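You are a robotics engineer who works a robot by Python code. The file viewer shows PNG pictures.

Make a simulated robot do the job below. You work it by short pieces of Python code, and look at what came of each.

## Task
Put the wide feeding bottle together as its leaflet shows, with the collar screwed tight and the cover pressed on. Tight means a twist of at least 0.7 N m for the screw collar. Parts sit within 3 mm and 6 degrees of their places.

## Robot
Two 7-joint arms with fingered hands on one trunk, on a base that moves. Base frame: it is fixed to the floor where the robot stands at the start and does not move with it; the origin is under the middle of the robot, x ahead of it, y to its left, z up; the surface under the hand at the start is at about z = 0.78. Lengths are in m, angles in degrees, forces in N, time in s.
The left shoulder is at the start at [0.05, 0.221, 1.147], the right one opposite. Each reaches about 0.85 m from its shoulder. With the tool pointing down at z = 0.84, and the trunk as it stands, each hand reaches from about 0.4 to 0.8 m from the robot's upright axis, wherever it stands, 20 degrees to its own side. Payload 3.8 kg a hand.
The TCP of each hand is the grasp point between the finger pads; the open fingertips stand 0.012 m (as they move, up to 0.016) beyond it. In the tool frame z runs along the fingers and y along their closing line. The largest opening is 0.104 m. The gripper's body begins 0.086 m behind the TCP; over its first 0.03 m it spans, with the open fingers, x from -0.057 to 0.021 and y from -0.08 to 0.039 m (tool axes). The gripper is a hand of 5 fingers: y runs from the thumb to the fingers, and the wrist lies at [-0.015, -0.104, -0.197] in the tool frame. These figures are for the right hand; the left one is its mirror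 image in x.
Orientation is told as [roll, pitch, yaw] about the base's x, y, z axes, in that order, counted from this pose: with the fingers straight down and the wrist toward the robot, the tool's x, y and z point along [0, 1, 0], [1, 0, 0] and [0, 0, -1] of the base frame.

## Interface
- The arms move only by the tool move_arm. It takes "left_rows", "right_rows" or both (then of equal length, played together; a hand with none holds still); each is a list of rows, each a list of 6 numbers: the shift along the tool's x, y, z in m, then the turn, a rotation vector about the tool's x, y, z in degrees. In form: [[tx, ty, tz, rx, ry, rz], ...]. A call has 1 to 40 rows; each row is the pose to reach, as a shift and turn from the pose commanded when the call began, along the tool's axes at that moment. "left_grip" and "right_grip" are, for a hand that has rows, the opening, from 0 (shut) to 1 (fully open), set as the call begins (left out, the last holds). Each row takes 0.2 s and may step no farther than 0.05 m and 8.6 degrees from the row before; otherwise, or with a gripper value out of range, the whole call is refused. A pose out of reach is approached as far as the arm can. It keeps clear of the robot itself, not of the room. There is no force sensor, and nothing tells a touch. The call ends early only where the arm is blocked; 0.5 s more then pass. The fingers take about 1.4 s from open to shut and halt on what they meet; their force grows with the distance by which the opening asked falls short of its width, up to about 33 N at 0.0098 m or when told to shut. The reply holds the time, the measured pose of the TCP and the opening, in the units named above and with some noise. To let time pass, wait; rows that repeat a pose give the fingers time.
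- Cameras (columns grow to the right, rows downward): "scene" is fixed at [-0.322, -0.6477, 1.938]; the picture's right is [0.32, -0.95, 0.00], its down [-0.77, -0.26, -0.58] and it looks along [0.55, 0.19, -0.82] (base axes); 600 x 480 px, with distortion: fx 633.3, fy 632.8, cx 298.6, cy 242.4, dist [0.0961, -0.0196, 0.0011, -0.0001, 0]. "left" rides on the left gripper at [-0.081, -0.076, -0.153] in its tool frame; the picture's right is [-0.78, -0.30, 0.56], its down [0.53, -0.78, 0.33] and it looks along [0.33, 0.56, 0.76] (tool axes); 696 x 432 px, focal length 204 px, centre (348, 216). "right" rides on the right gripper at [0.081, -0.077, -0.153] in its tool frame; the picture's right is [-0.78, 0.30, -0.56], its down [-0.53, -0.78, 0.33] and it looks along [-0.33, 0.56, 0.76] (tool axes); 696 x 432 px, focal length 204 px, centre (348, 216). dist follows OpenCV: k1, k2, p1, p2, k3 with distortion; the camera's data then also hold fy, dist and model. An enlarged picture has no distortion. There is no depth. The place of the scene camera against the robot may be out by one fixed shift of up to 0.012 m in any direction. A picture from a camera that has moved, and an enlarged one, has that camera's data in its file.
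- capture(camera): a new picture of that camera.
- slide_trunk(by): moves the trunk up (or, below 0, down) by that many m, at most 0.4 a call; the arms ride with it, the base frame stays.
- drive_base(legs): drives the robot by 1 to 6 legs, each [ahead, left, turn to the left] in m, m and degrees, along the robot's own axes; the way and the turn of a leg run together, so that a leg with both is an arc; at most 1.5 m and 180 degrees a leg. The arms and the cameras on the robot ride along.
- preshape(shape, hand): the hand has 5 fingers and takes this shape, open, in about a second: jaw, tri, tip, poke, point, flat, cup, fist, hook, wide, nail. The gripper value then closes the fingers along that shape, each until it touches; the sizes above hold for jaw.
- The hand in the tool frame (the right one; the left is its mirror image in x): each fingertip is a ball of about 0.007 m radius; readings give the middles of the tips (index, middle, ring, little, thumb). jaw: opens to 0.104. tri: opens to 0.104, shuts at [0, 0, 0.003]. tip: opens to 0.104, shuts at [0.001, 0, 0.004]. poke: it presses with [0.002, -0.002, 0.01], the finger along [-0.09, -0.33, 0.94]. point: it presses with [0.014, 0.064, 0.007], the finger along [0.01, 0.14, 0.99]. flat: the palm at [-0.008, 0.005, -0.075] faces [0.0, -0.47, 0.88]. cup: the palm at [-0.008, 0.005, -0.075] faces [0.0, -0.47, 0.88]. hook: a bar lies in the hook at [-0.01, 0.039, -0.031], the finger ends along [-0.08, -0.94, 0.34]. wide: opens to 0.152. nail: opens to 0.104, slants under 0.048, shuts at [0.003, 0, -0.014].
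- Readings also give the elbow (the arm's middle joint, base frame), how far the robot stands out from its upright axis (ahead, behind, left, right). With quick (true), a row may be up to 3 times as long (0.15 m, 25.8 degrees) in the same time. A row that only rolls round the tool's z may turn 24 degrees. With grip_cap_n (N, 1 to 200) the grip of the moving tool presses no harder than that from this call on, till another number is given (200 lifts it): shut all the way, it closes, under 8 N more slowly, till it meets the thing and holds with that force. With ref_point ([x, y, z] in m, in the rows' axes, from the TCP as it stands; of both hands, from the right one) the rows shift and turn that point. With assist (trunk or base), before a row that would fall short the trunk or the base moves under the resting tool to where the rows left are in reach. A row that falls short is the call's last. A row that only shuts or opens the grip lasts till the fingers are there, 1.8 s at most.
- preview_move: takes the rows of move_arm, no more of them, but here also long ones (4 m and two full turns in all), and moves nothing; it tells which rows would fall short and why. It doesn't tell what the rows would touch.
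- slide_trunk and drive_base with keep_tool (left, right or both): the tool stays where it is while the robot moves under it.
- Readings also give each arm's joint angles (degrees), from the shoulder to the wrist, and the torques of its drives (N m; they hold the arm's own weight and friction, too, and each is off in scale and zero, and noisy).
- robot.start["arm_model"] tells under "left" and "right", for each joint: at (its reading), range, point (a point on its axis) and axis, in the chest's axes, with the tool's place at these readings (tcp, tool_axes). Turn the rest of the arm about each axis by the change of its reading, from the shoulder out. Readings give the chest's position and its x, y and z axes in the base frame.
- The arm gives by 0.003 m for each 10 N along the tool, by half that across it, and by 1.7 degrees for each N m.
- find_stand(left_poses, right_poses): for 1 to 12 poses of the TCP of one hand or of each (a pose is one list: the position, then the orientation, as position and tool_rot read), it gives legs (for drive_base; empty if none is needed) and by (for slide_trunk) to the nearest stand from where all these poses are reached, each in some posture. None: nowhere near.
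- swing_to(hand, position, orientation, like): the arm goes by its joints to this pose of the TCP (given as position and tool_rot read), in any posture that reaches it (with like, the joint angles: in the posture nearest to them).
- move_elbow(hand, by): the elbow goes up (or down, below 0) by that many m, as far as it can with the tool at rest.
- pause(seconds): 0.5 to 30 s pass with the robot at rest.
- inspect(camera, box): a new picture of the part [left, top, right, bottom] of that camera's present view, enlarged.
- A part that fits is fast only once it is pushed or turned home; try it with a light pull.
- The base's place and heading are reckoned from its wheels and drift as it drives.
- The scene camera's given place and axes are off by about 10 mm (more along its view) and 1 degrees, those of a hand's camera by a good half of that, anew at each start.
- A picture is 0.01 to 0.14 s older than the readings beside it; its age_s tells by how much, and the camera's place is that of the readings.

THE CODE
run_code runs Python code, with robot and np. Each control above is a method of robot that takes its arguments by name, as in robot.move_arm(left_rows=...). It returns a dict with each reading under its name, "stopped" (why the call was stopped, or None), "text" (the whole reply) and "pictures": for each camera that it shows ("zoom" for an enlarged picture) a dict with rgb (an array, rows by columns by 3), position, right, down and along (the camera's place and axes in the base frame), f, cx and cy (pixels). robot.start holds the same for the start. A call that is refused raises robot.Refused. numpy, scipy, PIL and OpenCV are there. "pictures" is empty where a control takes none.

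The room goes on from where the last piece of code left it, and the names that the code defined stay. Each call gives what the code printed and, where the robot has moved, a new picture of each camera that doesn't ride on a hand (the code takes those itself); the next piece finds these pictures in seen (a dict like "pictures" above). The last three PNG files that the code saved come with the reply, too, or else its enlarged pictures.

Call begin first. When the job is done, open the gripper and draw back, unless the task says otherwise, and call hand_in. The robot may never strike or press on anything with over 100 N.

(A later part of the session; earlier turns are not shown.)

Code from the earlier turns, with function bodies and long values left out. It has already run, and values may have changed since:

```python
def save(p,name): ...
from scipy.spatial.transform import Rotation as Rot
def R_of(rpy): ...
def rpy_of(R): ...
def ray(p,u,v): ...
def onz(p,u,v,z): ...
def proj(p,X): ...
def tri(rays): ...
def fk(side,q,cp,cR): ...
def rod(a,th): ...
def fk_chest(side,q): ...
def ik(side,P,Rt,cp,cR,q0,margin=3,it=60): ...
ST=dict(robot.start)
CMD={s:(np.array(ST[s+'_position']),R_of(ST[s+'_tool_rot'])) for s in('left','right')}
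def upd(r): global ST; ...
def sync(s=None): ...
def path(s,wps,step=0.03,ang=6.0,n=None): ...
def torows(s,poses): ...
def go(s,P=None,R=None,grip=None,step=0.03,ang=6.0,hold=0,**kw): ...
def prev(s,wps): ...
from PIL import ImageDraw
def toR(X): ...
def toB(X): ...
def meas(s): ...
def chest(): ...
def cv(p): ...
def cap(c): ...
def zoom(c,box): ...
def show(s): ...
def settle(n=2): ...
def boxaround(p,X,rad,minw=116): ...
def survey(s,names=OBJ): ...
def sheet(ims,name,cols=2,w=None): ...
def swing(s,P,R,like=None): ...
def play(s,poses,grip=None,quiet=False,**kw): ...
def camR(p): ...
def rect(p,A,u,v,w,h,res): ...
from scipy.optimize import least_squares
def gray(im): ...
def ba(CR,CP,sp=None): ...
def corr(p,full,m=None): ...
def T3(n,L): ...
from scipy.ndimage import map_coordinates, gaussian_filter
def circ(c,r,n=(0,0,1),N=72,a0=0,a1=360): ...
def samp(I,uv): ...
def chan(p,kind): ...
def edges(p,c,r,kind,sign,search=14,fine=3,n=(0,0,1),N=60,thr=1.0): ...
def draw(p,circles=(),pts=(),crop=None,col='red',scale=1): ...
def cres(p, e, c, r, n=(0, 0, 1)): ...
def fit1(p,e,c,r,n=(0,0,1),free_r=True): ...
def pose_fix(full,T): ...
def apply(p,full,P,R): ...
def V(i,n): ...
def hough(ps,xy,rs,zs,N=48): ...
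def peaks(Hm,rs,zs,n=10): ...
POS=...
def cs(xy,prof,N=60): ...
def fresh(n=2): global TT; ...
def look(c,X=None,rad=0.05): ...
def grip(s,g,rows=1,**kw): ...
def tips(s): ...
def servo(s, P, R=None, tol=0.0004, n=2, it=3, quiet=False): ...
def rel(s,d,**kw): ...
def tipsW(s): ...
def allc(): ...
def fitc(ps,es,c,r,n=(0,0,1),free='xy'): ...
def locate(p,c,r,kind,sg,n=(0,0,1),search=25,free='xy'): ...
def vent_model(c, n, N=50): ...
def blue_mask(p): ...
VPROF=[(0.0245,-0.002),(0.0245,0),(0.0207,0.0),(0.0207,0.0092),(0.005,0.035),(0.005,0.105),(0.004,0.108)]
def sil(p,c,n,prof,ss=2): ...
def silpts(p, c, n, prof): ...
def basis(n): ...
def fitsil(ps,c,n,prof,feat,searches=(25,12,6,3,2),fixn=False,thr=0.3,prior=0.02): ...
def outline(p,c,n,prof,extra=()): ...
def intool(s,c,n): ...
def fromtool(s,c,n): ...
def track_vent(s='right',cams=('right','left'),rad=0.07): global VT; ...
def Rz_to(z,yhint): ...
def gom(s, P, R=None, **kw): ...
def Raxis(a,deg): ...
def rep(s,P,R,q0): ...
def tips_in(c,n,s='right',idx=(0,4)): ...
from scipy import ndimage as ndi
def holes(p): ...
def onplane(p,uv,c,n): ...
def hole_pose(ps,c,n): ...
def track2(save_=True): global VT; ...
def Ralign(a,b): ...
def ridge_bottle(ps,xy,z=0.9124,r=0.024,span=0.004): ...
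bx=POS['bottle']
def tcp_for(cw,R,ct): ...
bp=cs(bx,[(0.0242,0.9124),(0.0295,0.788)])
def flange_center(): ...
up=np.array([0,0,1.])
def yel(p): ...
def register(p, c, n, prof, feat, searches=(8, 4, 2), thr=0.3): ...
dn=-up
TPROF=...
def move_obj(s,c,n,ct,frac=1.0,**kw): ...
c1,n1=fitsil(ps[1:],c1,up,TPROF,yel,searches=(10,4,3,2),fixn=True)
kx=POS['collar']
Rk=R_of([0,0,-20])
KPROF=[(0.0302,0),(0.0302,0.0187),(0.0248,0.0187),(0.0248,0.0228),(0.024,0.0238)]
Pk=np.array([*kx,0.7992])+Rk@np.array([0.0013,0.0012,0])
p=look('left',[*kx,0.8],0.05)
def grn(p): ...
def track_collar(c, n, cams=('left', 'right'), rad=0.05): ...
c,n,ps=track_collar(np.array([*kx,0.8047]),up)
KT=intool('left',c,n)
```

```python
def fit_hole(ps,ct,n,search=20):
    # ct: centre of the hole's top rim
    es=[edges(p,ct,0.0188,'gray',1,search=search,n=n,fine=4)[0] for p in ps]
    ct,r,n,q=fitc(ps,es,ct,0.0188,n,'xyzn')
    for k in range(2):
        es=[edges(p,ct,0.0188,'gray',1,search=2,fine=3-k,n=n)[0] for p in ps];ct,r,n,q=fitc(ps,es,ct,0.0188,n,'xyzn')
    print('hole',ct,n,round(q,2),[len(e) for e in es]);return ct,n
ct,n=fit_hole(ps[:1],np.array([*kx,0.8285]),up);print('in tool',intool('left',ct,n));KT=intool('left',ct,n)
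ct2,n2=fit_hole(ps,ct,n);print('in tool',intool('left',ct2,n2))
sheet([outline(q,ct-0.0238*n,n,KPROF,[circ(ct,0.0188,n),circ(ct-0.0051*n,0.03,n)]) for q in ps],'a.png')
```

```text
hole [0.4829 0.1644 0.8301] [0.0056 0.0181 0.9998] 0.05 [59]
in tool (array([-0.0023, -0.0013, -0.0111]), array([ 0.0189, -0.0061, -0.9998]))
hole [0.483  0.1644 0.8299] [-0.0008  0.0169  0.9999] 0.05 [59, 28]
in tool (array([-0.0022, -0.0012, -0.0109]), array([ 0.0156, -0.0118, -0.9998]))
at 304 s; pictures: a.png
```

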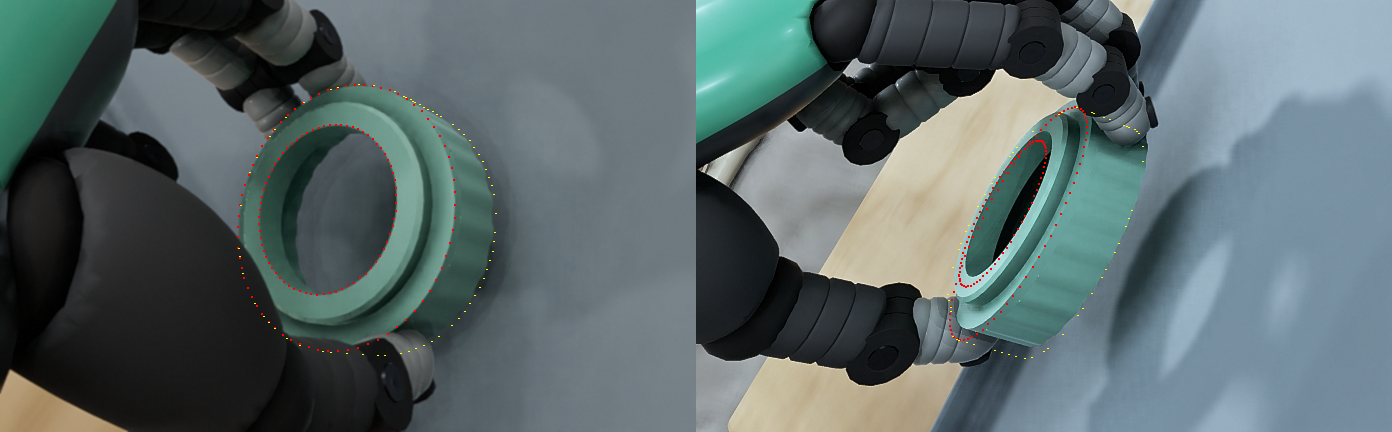

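```python
b2=np.array([0.5768,-0.0675])
go('left',[0.49,0.15,0.995],None,step=0.025)
Ra=R_of([0,0,5]);Ra=Ralign(Ra@KT[1],up)@Ra
Pa=np.array([*b2,1.0])-Ra@KT[0]
prev('left',[(Pa,Ra),(Pa-[0,0,0.074],Ra),(None,Raxis(up,-95)@Ra)])
go('left',Pa,Ra,step=0.02);fresh(3)
ct,n=fromtool('left',*KT)
ps=[look(k,[*b2,0.95],0.07) for k in('left','right','scene')]
sheet([outline(q,np.array([*b2,0.9155]),up,TPROF,[circ(ct,0.0188,n),circ(ct-0.0238*n,0.03,n)]) for q in ps],'a.png')
```

```text
left t 306.5 p [0.4896 0.1498 0.9929] rpy [ -0.2   0.2 -20.3] open 0.0505 err mm [-0.4 -0.2 -2.1] deg [-0.1  0.3 -0.3] q [94.8, 62.0, -77.1, 122.3, 69.7, -71.0, 42.4] elb [0.21 0.46 1.14] 
every row is in reach
left fingertips at the last pose, as now bent (base frame): [[0.34, -0.61, 0.91], [0.357, -0.616, 0.91], [0.384, -0.59, 0.98], [0.396, -0.593, 0.985], [0.374, -0.552, 0.912]]
left t 309.3 p [ 0.5784 -0.0657  0.9874] rpy [1.3 0.4 4.8] open 0.0505 err mm [ 0.6 -0.8 -1.5] deg [ 0.2  0.1 -0.2] q [98.9, 8.3, -83.6, 79.6, 53.8, -87.9, 74.1] elb [0.34 0.24 1.15]
at 311 s; pictures: scene, a.png
```

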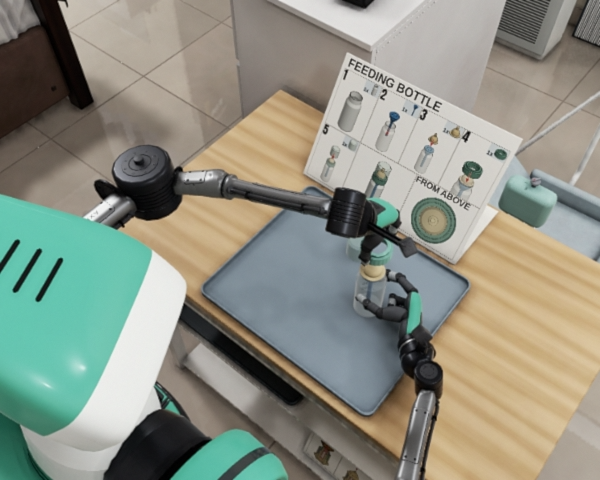

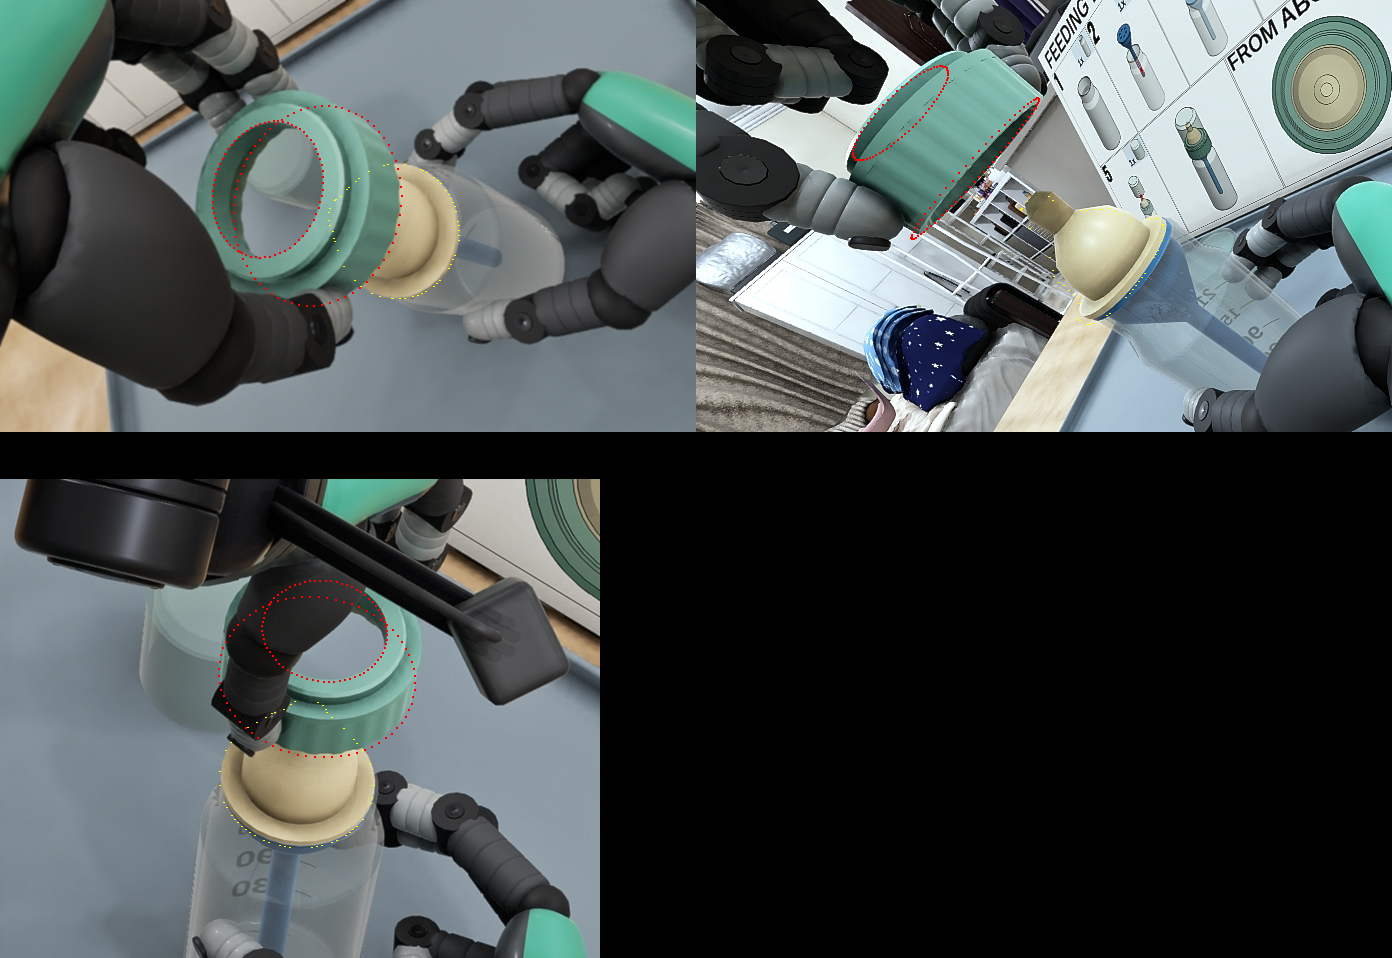

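```python
rel('left',[0.0005,0,-0.038],step=0.008);fresh(3)
ct,n=fromtool('left',*KT)
ps=[look(k,[*b2,0.937],0.042) for k in('left','right','scene')]
sheet([outline(q,np.array([*b2,0.9155]),up,TPROF,[circ(ct,0.0188,n),circ(ct-0.0238*n,0.03,n)]) for q in ps],'a.png')
show('right')
```

```text
left t 312.2 p [ 0.5795 -0.0658  0.9493] rpy [1.2 0.4 4.6] open 0.0505 err mm [ 1.2 -1.  -1.6] deg [ 0.1  0.1 -0.4] q [95.4, 8.7, -85.5, 80.2, 50.6, -85.4, 75.8] elb [0.34 0.24 1.13] 
right t 313.7 p [ 0.5802 -0.0718  0.8566] rpy [80.1 -0.1  0. ] open 0.0431 err mm [ 1.3 -0.6  0.6] deg [ 0.1 -0.1  0. ] q [29.7, 33.6, -31.4, 82.6, 119.5, -31.7, 0.4] elb [ 0.16 -0.37  0.92]
at 314 s; pictures: scene, a.png
```

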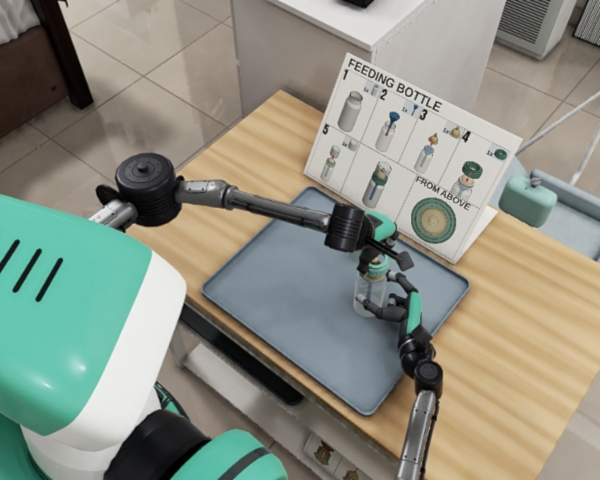

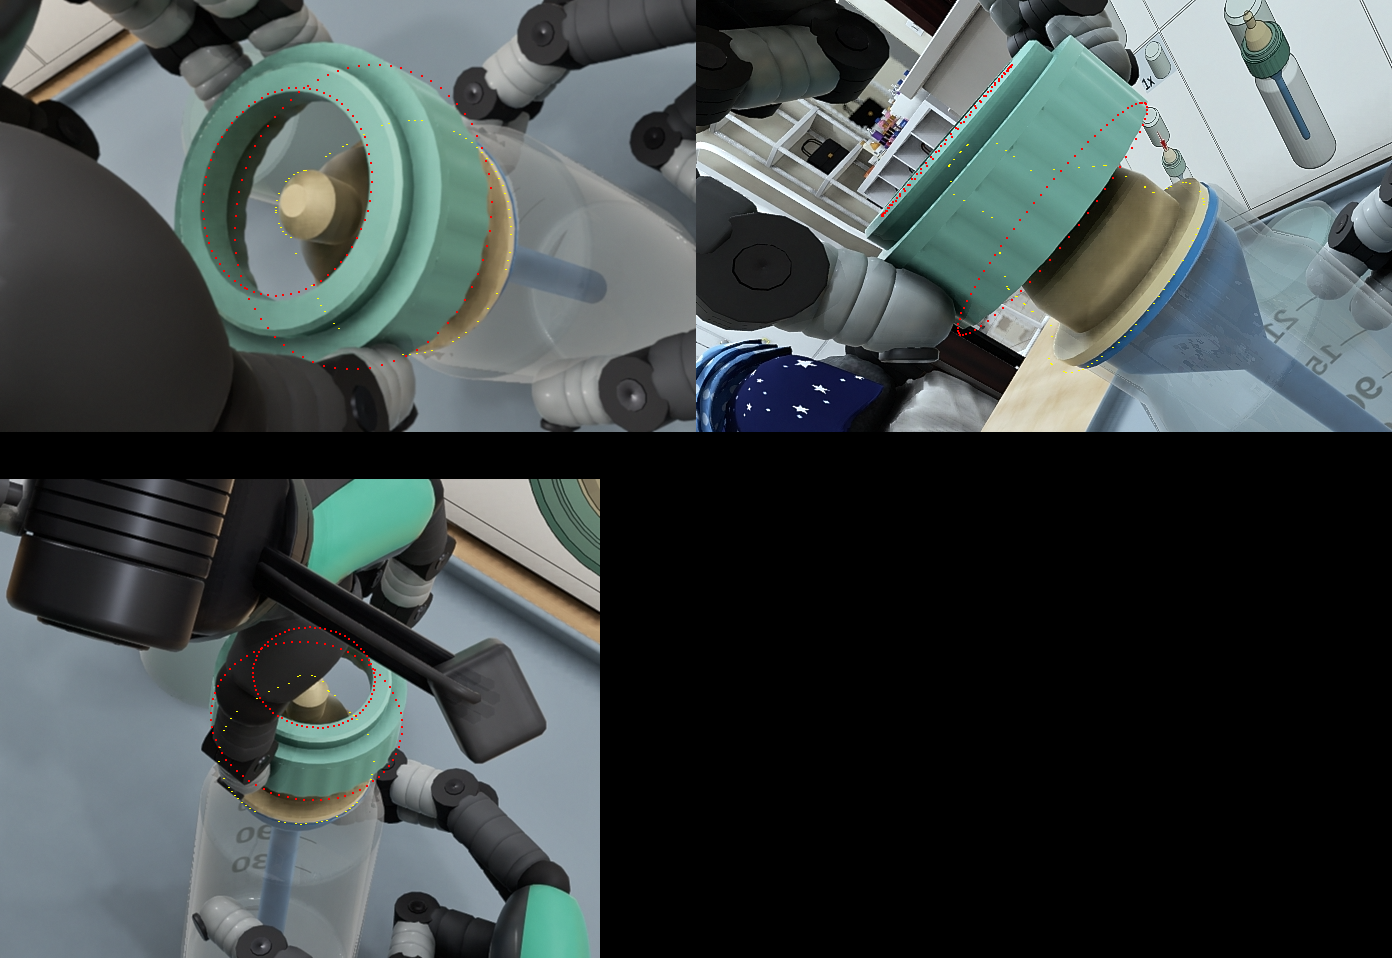

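```python
from matplotlib.path import Path as MPath
```

```text
Traceback (most recent call last):
  File "code73", line 2, in <module>
    from matplotlib.path import Path as MPath
ModuleNotFoundError: No module named 'matplotlib'
at 314 s; pictures: none, as the robot has not moved
```

```python
MOD=dict(
 collar=dict(out=[(0.0298,0),(0.030,0.0187),(0.0248,0.01871),(0.0248,0.0228),(0.024,0.0238)],inn=[(0.026,0),(0.026,0.016),(0.0188,0.01601),(0.0188,0.0238)],rings=[(0.0188,0.0238),(0.030,0.0187),(0.0298,0)],sil=[(0,1),(2,3)]),
 teat=dict(out=[(0.0245,0),(0.0245,0.0025),(0.018,0.00251),(0.0178,0.010),(0.0162,0.019),(0.0095,0.0262),(0.006,0.028),(0.0065,0.038),(0.003,0.042)],inn=None,rings=[(0.0245,0.0025),(0.0245,0),(0.0065,0.038),(0.003,0.042)],sil=[(0,1),(2,3),(3,4),(6,7),(7,8)]),
 vent=dict(out=[(0.005,-0.110),(0.005,-0.037),(0.0207,-0.0112),(0.0207,-0.00201),(0.0245,-0.002),(0.0245,0)],inn=None,rings=[],sil=[(0,1),(1,2)]),
 cover=dict(out=[(0.028,0),(0.028,0.045),(0.023,0.05)],inn=None,rings=[(0.028,0),(0.028,0.045)],sil=[(0,1)],clear=True))
def inside(name,c,n,X):
    m=MOD[name]
    if m.get('clear'): return np.zeros(X.shape[:-1],bool)
    w=X-c;h=w@n;r=np.linalg.norm(w-h[...,None]*n,axis=-1);o=np.array(m['out'])
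    ok=(h>o[0,1]+2e-4)&(h<o[-1,1]-2e-4)&(r<np.interp(h,o[:,1],o[:,0])-3e-4)
    if m['inn']: i=np.array(m['inn']);ok&=r>np.interp(h,i[:,1],i[:,0])+3e-4
    return ok
def mpts(p,name,objs,balls=()):
    c,n=objs[name];m=MOD[name];B=basis(n);L=[];T=[];a=np.linspace(0,2*np.pi,72,endpoint=False)
    for r,h in m['rings']:
        aa=a if r>0.01 else a[::3]
        L.append(np.c_[r*np.cos(aa),r*np.sin(aa),np.full(len(aa),h)]);T.append(np.c_[-np.sin(aa),np.cos(aa),0*aa])
    cam=B.T@(p['position']-c);D=np.hypot(*cam[:2]);ph=np.arctan2(cam[1],cam[0])
    for i,j in m['sil']:
        (r0,h0),(r1,h1)=m['out'][i],m['out'][j];k=(r1-r0)/(h1-h0);cs_=(r0+k*(cam[2]-h0))/D
        if abs(cs_)>=1: continue
        N=int(np.clip((h1-h0)/0.0012,1,20));t=(np.arange(N)+.5)/N
        for sg in(1,-1):
            an=ph+sg*np.arccos(cs_);r=r0+(r1-r0)*t
            L.append(np.c_[r*np.cos(an),r*np.sin(an),h0+(h1-h0)*t]);T.append(np.tile([k*np.cos(an),k*np.sin(an),1],(N,1)))
    L=np.concatenate(L);T=np.concatenate(T);X=c+L@B.T
    d=p['position']-X;d/=np.linalg.norm(d,axis=1)[:,None];S_=X[:,None]+d[:,None]*np.arange(0.0008,0.09,0.0006)[None,:,None]
    vis=np.ones(len(X),bool)
    for k,(c2,n2) in objs.items(): vis&=~inside(k,c2,n2,S_).any(1)
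    uv=proj(p,X);t=proj(p,X+1e-4*T@B.T)-uv;t/=np.linalg.norm(t,axis=1)[:,None];H,W=p['rgb'].shape[:2]
    vis&=(uv[:,0]>10)&(uv[:,0]<W-10)&(uv[:,1]>10)&(uv[:,1]<H-10)
    return L[vis],uv[vis],np.c_[t[vis,1],-t[vis,0]]
def objmask(p,name):
    f=gaussian_filter(p['rgb'].astype(float),(1,1,0));s=f.sum(2)+25
    if name in('collar','cover'): m=(f[...,1]-f[...,0])/s>0.045;m&=(f[...,1]-f[...,2])/s>0.005
    elif name=='teat': m=(f[...,0]-f[...,2])/s>0.045
    else: m=(f[...,2]-f[...,0])/s>0.12
    return ndi.binary_dilation(m,iterations=3).astype(float)
def jointfit(ps,objs,groups,searches=(8,5,3,2),fixn=(),camsig=1.0,masked=('collar','teat','vent')):
    # groups: lists of object names that move together
    objs={k:(np.array(c,float),np.array(n,float)/np.linalg.norm(n)) for k,(c,n) in objs.items()};ps=[dict(p) for p in ps];p0=[p['position'].copy() for p in ps]
    Fs=[gaussian_filter(p['rgb'].astype(float),(0.8,0.8,0)) for p in ps];MK=[{k:objmask(p,k) for k in objs} for p in ps]
    for sr in searches:
        data=[]
        for pi,(p,F) in enumerate(zip(ps,Fs)):
            for gi,g in enumerate(groups):
                for k in g:
                    L,uv,nn=mpts(p,k,objs)
                    if len(L)<4: continue
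                    ss=np.arange(-sr,sr+.01,0.25);q=uv[None]+ss[:,None,None]*nn[None]
                    G=np.sqrt(sum((samp(F[...,ch],q+nn)-samp(F[...,ch],q-nn))**2 for ch in range(3)));G2=G*np.exp(-0.5*(ss[:,None]/(sr*0.9))**2)
                    j=G2.argmax(0);e=uv+ss[j][:,None]*nn;gm=G[j,np.arange(len(j))]
                    ok=(j>0)&(j<len(ss)-1)&(gm>7)
                    if k in masked: ok&=samp(MK[pi][k],e)>0.5
                    c,n=objs[k];data.append((pi,gi,c+L[ok]@basis(n).T,e[ok],nn[ok]))
        nG=len(groups);piv=[objs[g[0]][0] for g in groups]
        def un(x): return [(x[5*i:5*i+3]/1000,Rot.from_rotvec(np.r_[x[5*i+3:5*i+5],0]*0.0175*(i not in fixn)).as_matrix()) for i in range(nG)],x[5*nG:].reshape(-1,3)/1000
        def f(x):
            tr,cs_=un(x);r=[]
            for pi,gi,X,e,nn in data:
                p=ps[pi];Y=piv[gi]+tr[gi][0]+(X-piv[gi])@tr[gi][1].T-cs_[pi]
                if len(Y): r.append(((proj(p,Y)-e)*nn).sum(1)*((piv[gi]-p['position'])@p['along'])/p['f']*1000)
            return np.concatenate(r+[x[:5*nG]*0.02]+[((cs_[i]+ps[i]['position']-p0[i])*1000*0.15/camsig) for i in range(len(ps))])
        o=least_squares(f,np.zeros(5*nG+3*len(ps)),loss='cauchy',f_scale=max(0.2,sr*0.08));tr,cs_=un(o.x)
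        for gi,g in enumerate(groups):
            for k in g: c,n=objs[k];objs[k]=(piv[gi]+tr[gi][0]+tr[gi][1]@(c-piv[gi]),tr[gi][1]@n)
        for i,p in enumerate(ps): p['position']=p['position']+cs_[i]
    for k,(c,n) in objs.items(): print(k,c,n)
    print('res',round(float(np.median(np.abs(o.fun))),2),'cam shifts',[((p['position']-a)*1000).round(1).tolist() for p,a in zip(ps,p0)])
    return objs,ps
def showfit(ps,objs,name='a.png',scale=1.3):
    ims=[]
    for p in ps:
        im=draw(p,scale=scale);d=ImageDraw.Draw(im)
        for k,col in zip(objs,('red','blue','yellow','magenta')):
            for u,v in (mpts(p,k,objs)[1]+.5)*scale-.5: d.rectangle([u-.5,v-.5,u+.5,v+.5],fill=col)
        ims.append(im)
    sheet(ims,name)
b3=np.array([0.5778,-0.0675,0.9155])
O=dict(collar=(ct-0.0238*n,n),teat=(b3,up),vent=(b3,up))
O,pf=jointfit(ps,O,[['collar'],['teat'],['vent']],searches=(10,8,5,3,2));showfit(pf,O)
```

```text
collar [ 0.579  -0.0677  0.9369] [0.002  0.0022 1.    ]
teat [ 0.5777 -0.0681  0.915 ] [0.0102 0.012  0.9999]
vent [ 0.5816 -0.0616  0.9107] [-0.0127 -0.0443  0.9989]
res 0.07 cam shifts [[1.1, 0.1, -0.1], [-0.6, 0.6, -0.4], [-0.2, -0.7, 0.5]]
at 314 s; pictures: a.png
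```

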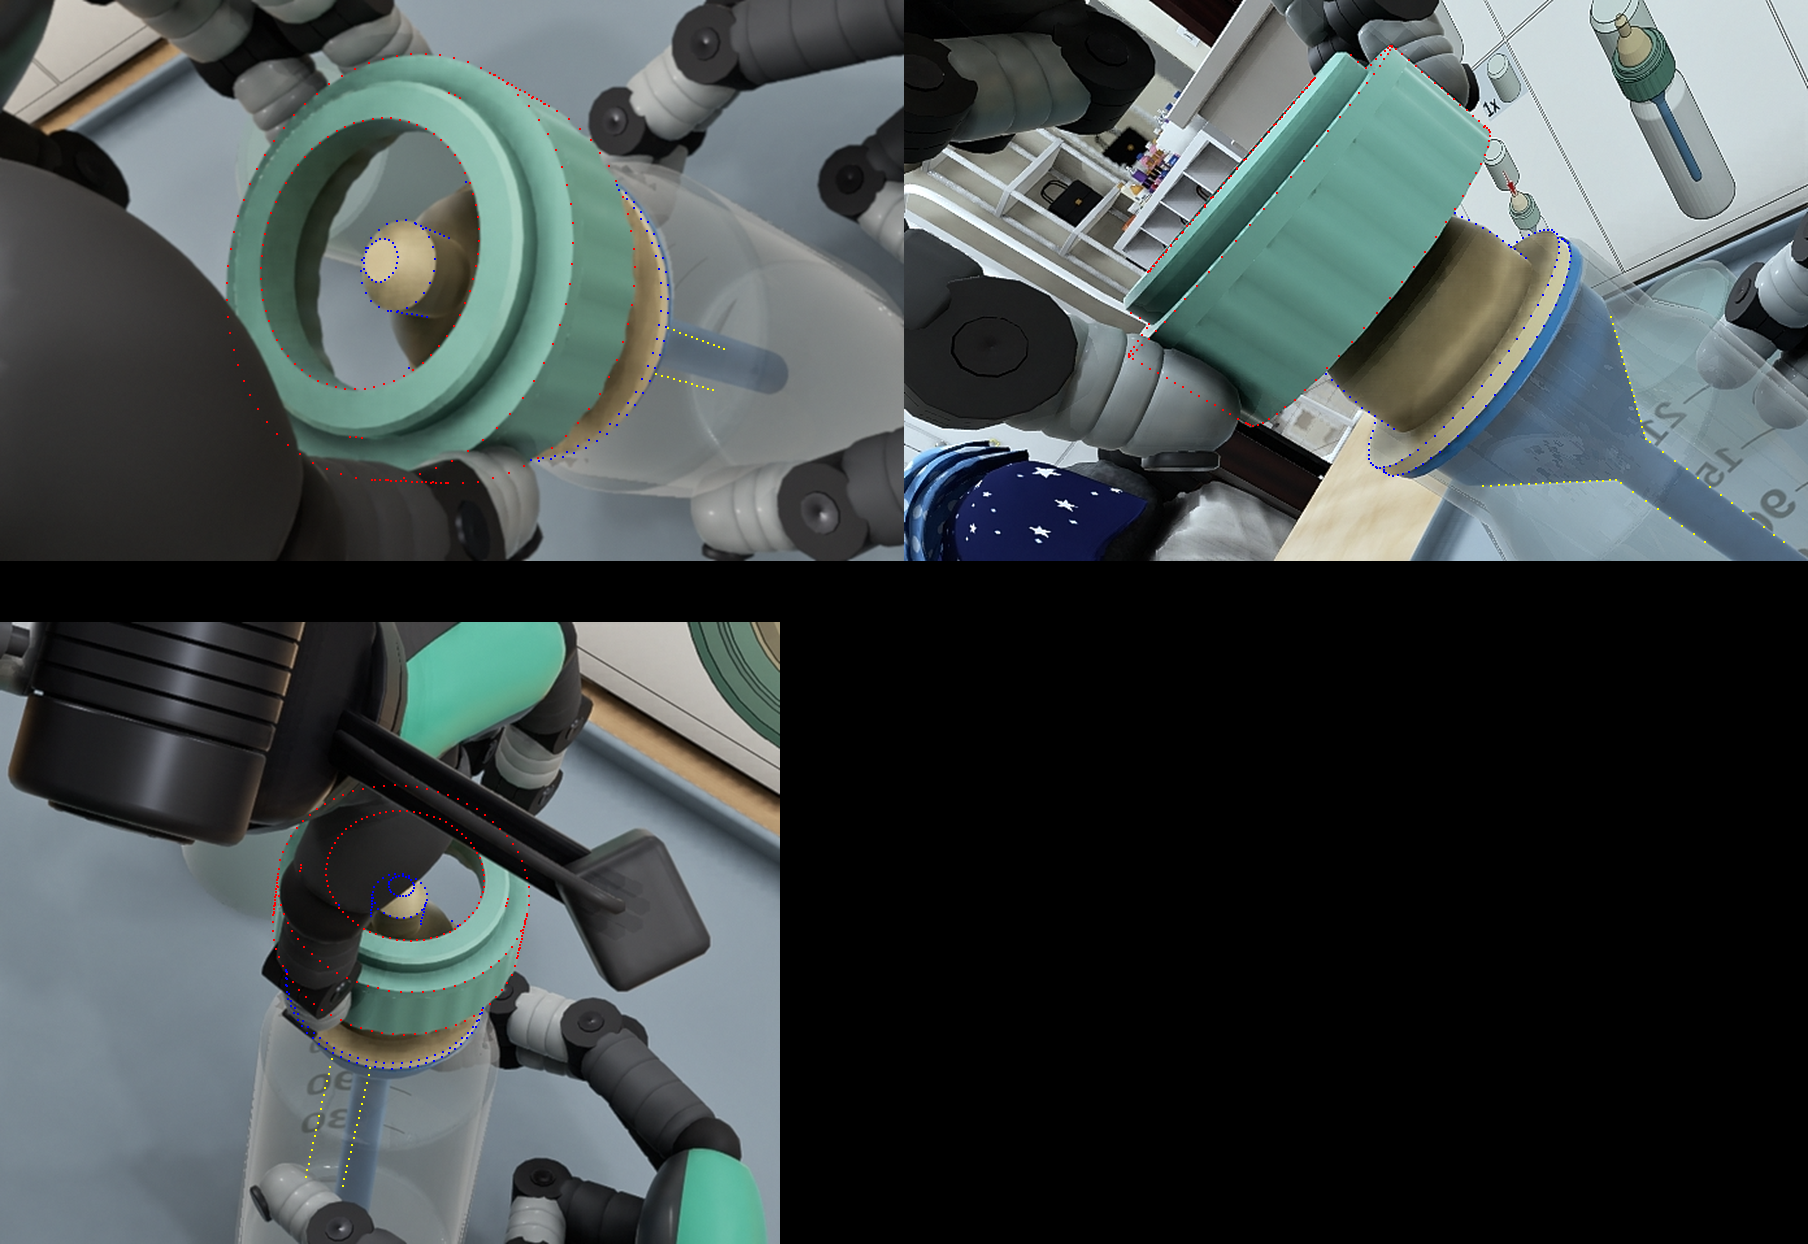

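```python
rel('left',[-0.001,-0.0005,-0.015],step=0.004);fresh(2)
ps=[look(k,[*b2,0.93],0.042) for k in('left','right','scene')]
O=dict(collar=(O['collar'][0]+[-0.001,-0.0005,-0.015],O['collar'][1]),teat=O['teat'])
O,pf=jointfit(ps,O,[['collar'],['teat']],searches=(10,8,5,3,2));showfit(pf,O)
print('offset mm',((O['collar'][0]-O['teat'][0])*1000).round(1))
```

```text
left t 314.9 p [ 0.5771 -0.0655  0.934 ] rpy [1.2 0.4 4.6] open 0.0505 err mm [-0.2 -0.2 -1.9] deg [ 0.1  0.1 -0.4] q [94.5, 8.8, -87.3, 80.3, 50.1, -83.8, 77.1] elb [0.34 0.24 1.13] 
collar [ 0.5767 -0.0682  0.9218] [-0.0004  0.0003  1.    ]
teat [ 0.5755 -0.0665  0.9152] [0.0961 0.0027 0.9954]
res 0.07 cam shifts [[0.0, -0.3, 0.2], [0.2, 1.2, -0.3], [-9.0, -4.4, 13.5]]
offset mm [ 1.2 -1.7  6.6]
at 316 s; pictures: scene, a.png
```

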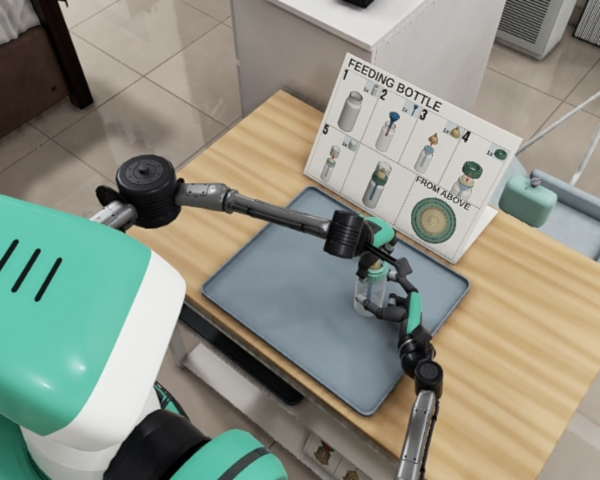

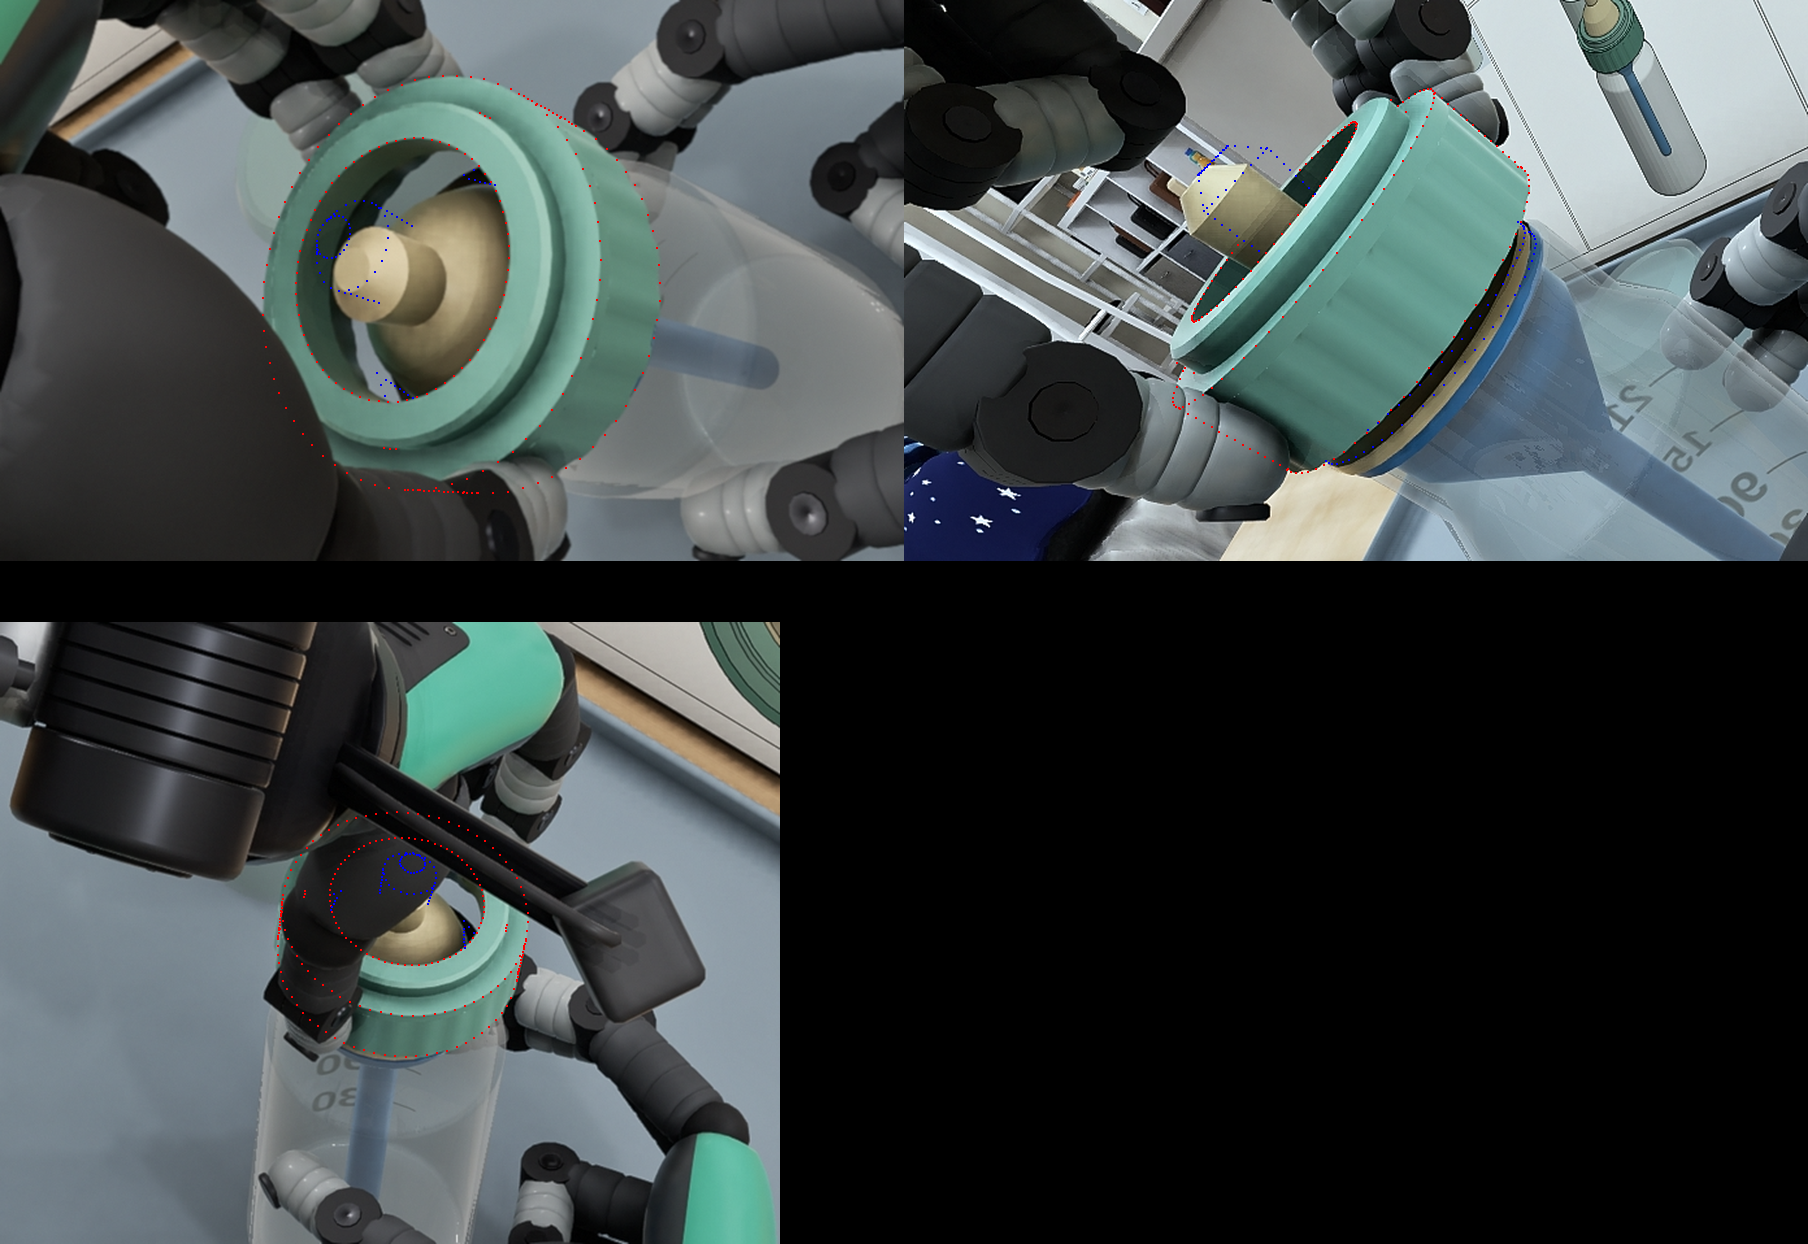

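```python
kc=O['collar'][0]
O=dict(collar=O['collar'],teat=(np.array([kc[0],kc[1],0.915]),np.array([0.004,0.005,1])))
pf[2]=ps[2]
O,pf=jointfit(pf,O,[['collar'],['teat']],searches=(6,4,3,2),fixn=(1,));showfit(pf,O)
print('offset mm',((O['collar'][0]-O['teat'][0])*1000).round(1))
```

```text
collar [ 0.577  -0.0679  0.9218] [-0.0006 -0.0018  1.    ]
teat [ 0.5747 -0.0684  0.9153] [0.004 0.005 1.   ]
res 0.06 cam shifts [[0.3, 0.2, 0.1], [0.2, -0.0, 0.0], [-0.5, -0.1, -0.2]]
offset mm [2.3 0.5 6.5]
at 316 s; pictures: a.png
```

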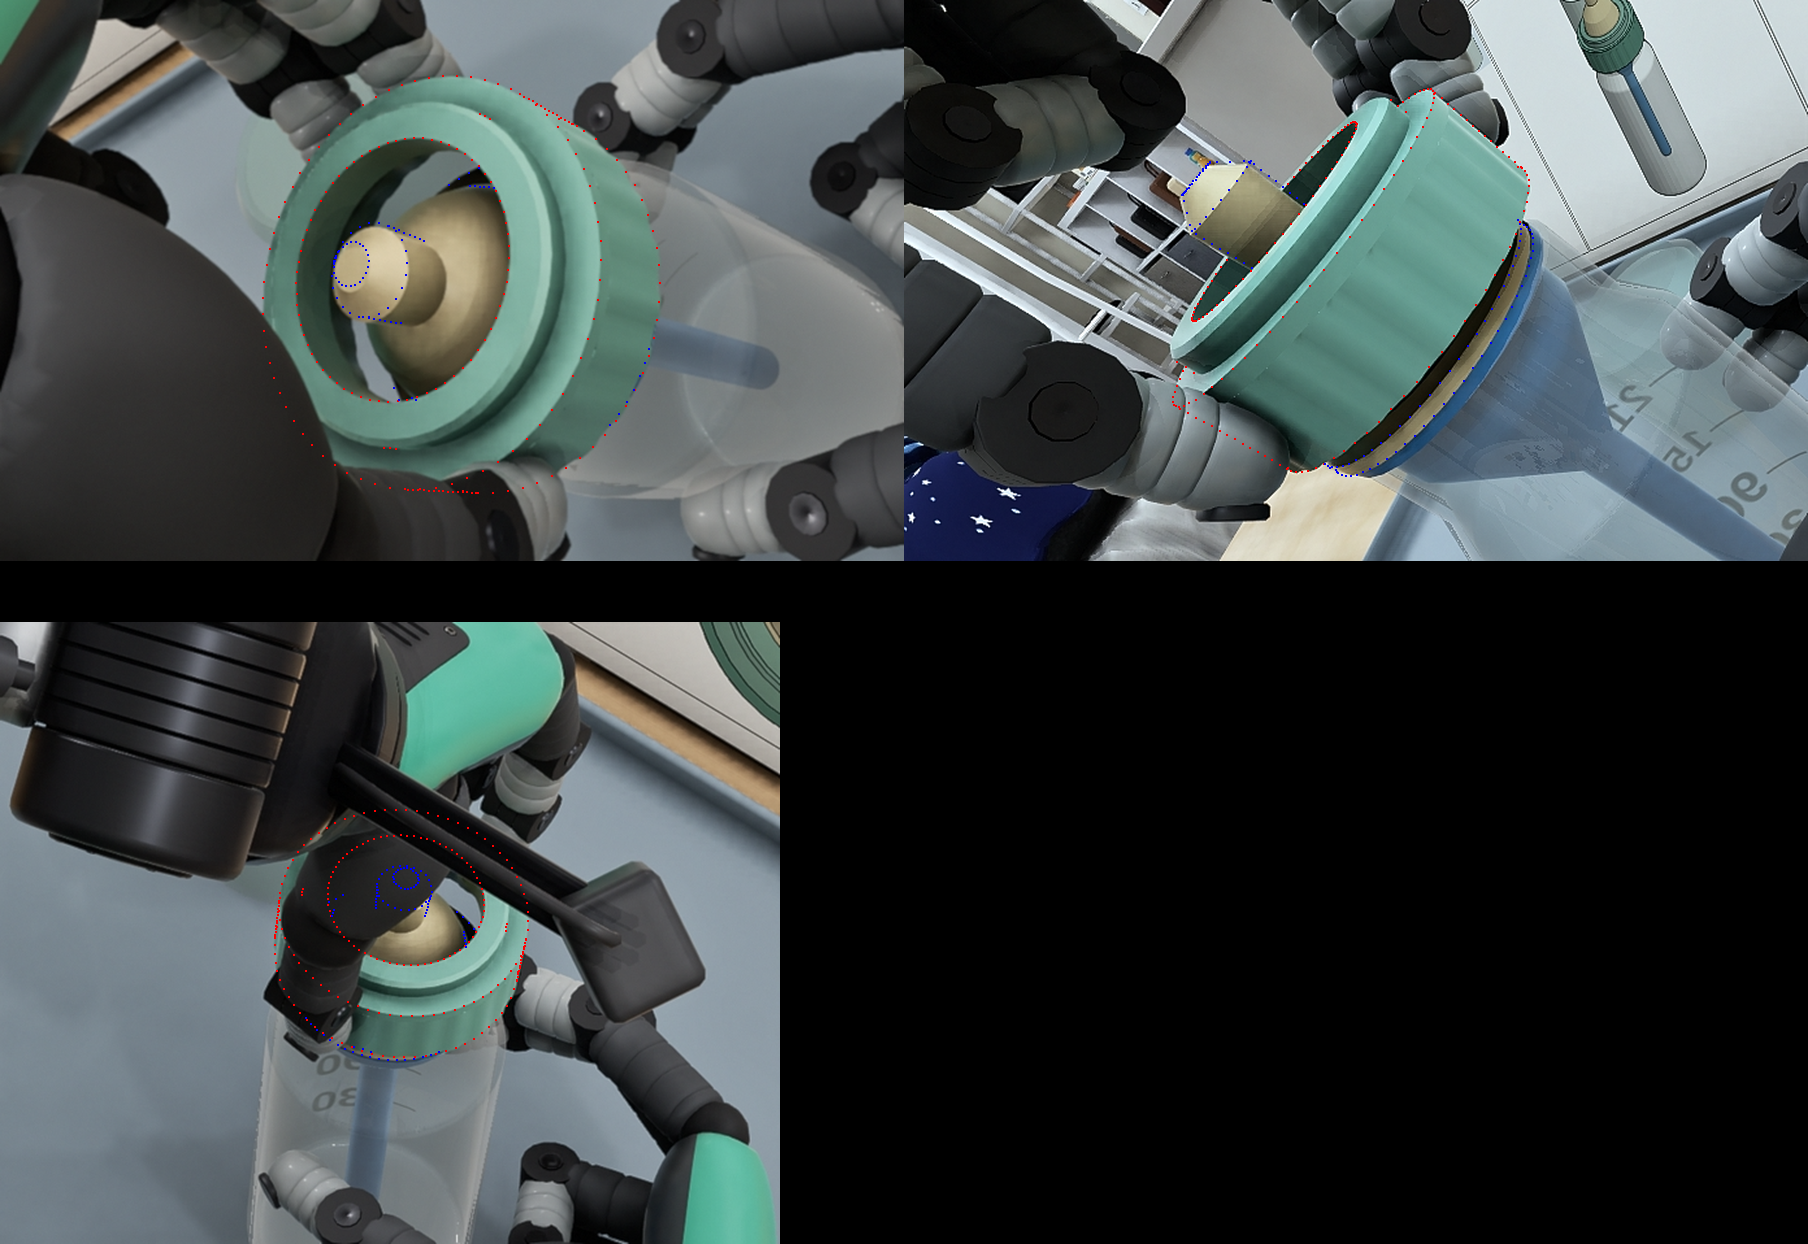

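```python
O,pf=jointfit(pf,O,[['collar'],['teat']],searches=(5,4,3,2));showfit(pf,O)
print('offset mm',((O['collar'][0]-O['teat'][0])*1000).round(1))
show('right');print(ST['chest position'])
sheet([outline(look(k,[*b2,0.87],0.08),np.array([*O['teat'][0][:2],0.9132]),dn,VPROF,cs(O['teat'][0][:2],[(0.0295,0.788),(0.0295,0.885)])) for k in('right','scene')],'b.png')
```

```text
collar [ 0.5771 -0.0678  0.9218] [-0.0009 -0.0022  1.    ]
teat [ 0.575  -0.0686  0.9154] [-0.0212  0.0116  0.9997]
res 0.05 cam shifts [[0.0, 0.1, -0.0], [-0.1, -0.1, -0.0], [0.0, 0.1, 0.0]]
offset mm [2.  0.8 6.4]
right t 315.9 p [ 0.5789 -0.0714  0.8569] rpy [80.1 -0.1  0. ] open 0.0428 err mm [-0.  -0.2  0.9] deg [ 0.1 -0.1  0. ] q [29.6, 33.4, -31.3, 82.3, 119.6, -31.8, 0.1] elb [ 0.16 -0.37  0.92] 
[-0.1386, -0.3053, 1.1512]
at 316 s; pictures: a.png, b.png
```

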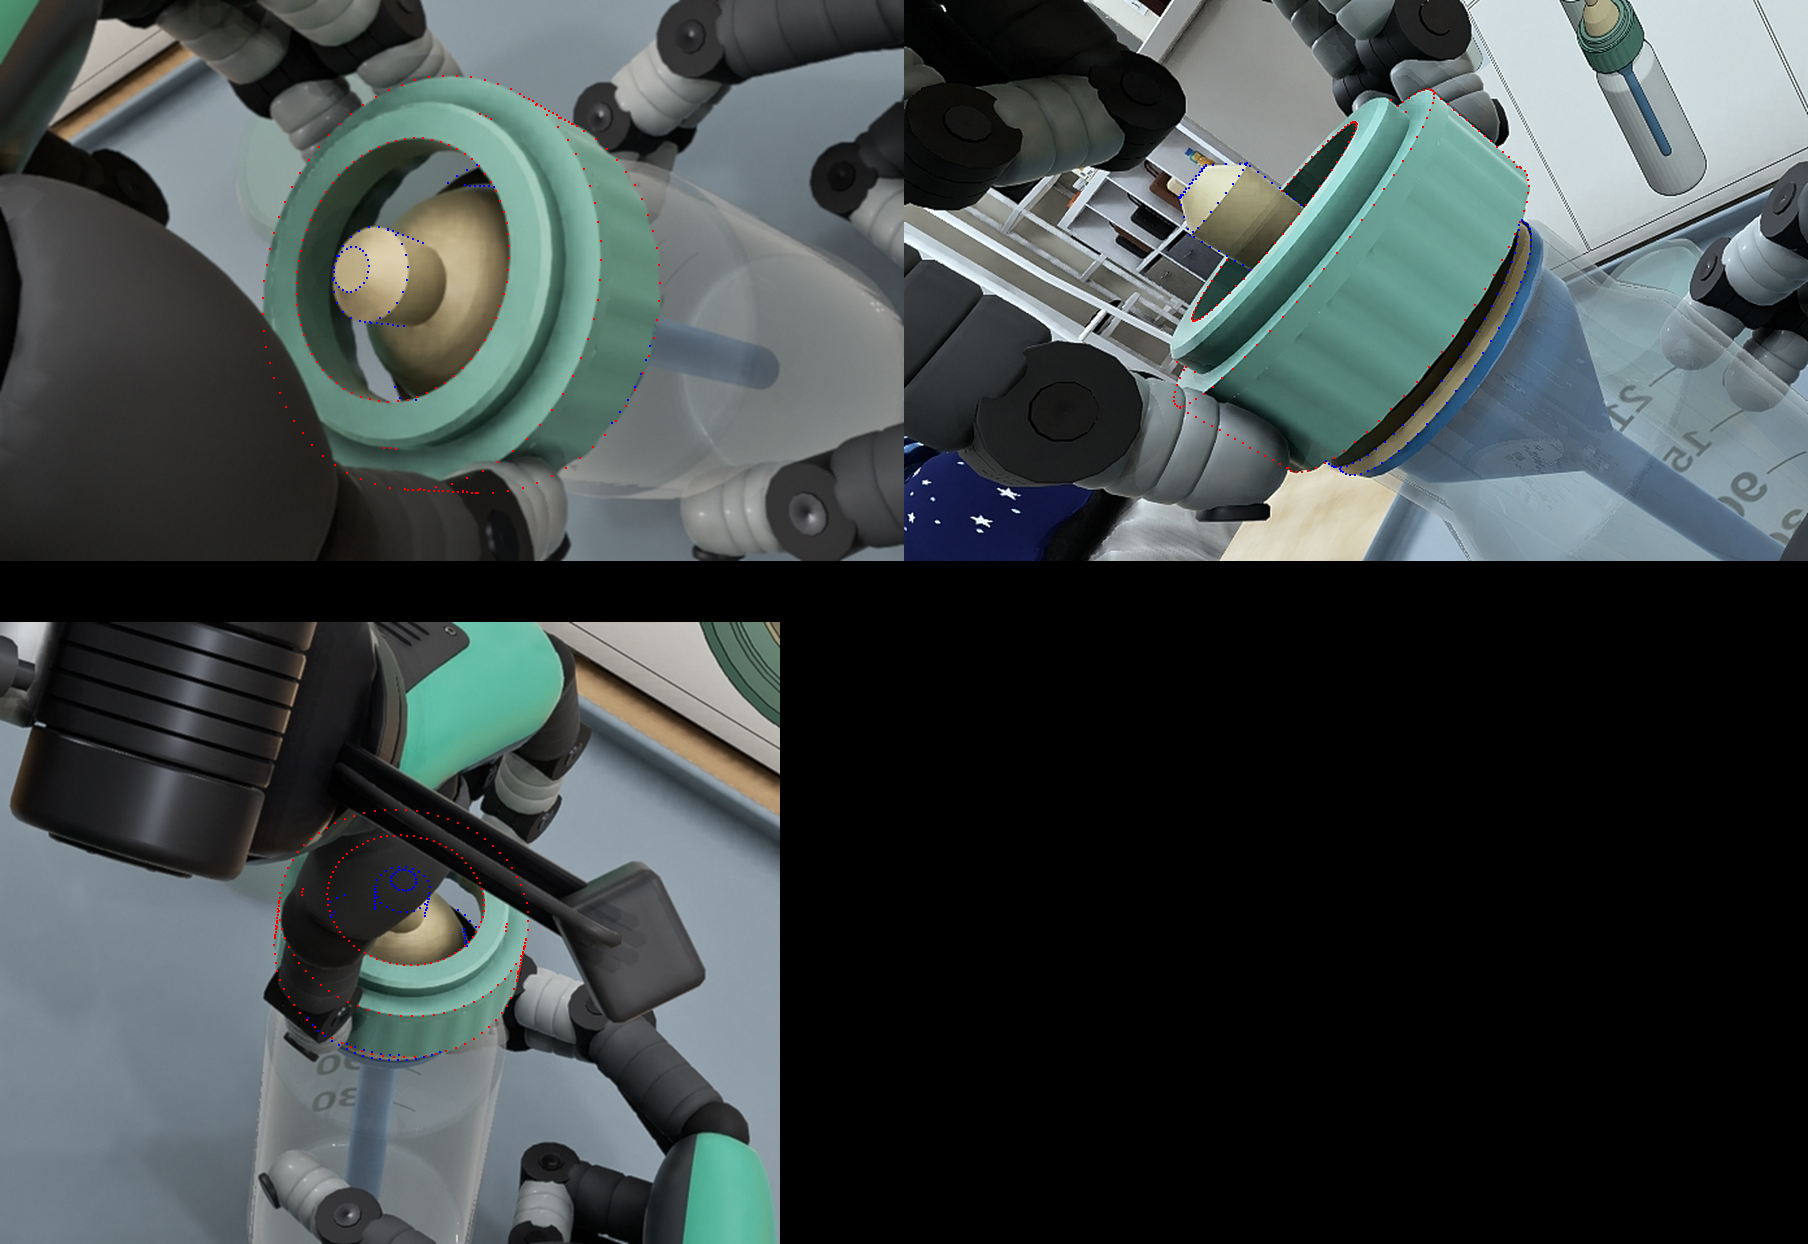

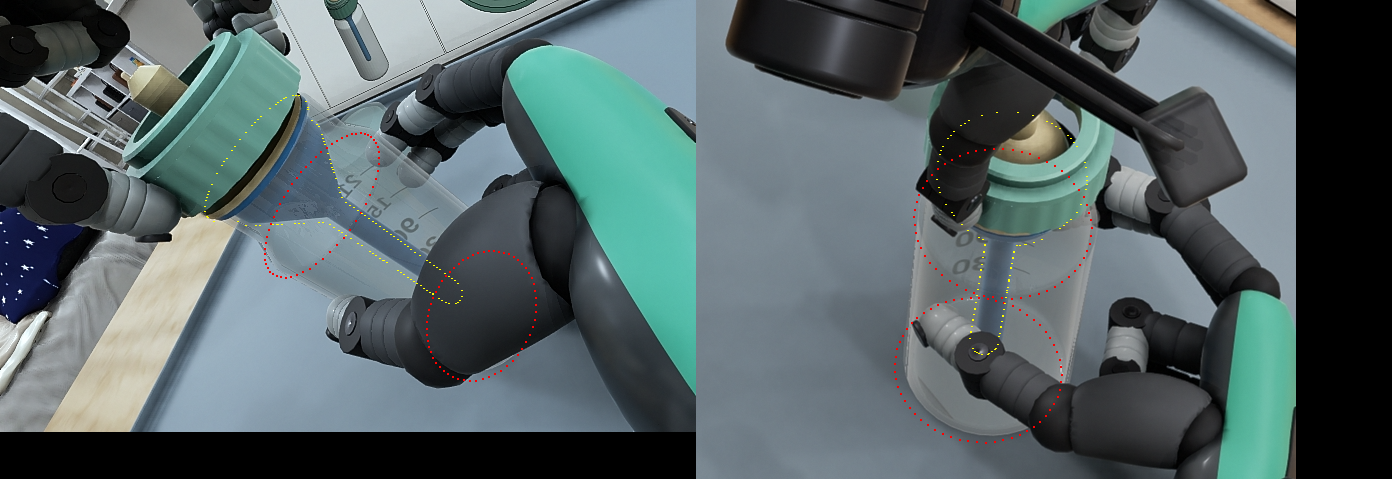

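```python
rel('right',[0.0013,-0.0003,-0.0008],hold=1);fresh(2)
def remeasure(O,name='a.png',z=0.93,shift=(0,0,0),cams=('left','right','scene')):
    ps=[look(k,[*b2,z],0.042) for k in cams]
    kc=O['collar'][0]+shift
    O1,pf=jointfit(ps,dict(collar=(kc,O['collar'][1])),[['collar']],searches=(10,6,3))
    kc=O1['collar'][0]
    O1['teat']=(np.array([kc[0],kc[1],0.9153]),up)
    O1,pf=jointfit(pf,O1,[['collar'],['teat']],searches=(10,6,4),fixn=(1,))
    O1,pf=jointfit(pf,O1,[['collar'],['teat']],searches=(4,3,2));showfit(pf,O1,name)
    print('offset mm',((O1['collar'][0]-O1['teat'][0])*1000).round(1));return O1,pf
O,pf=remeasure(O)
```

```text
right t 316.5 p [ 0.5805 -0.0717  0.8561] rpy [80.1 -0.1  0. ] open 0.0429 err mm [ 0.3 -0.2  0.9] deg [ 0.1 -0.1  0. ] q [29.6, 33.2, -31.2, 82.0, 119.6, -31.9, -0.2] elb [ 0.16 -0.37  0.92] 
collar [ 0.5776 -0.0679  0.9217] [-0.0003 -0.0001  1.    ]
res 0.07 cam shifts [[0.9, -0.0, 0.1], [-0.4, 0.7, -0.4], [-7.7, -3.9, 12.9]]
collar [ 0.5777 -0.0677  0.9217] [-0.0014 -0.0014  1.    ]
teat [ 0.5769 -0.0682  0.915 ] [0. 0. 1.]
res 0.08 cam shifts [[0.0, 0.1, 0.1], [-0.2, -0.3, 0.0], [0.2, 0.2, -0.2]]
collar [ 0.5777 -0.0677  0.9218] [-0.0012 -0.0014  1.    ]
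teat [ 0.5768 -0.0685  0.915 ] [0.0001 0.0066 1.    ]
res 0.05 cam shifts [[0.0, 0.0, -0.0], [-0.0, 0.0, 0.0], [-0.0, -0.0, -0.0]]
offset mm [0.9 0.8 6.8]
at 318 s; pictures: scene, a.png
```

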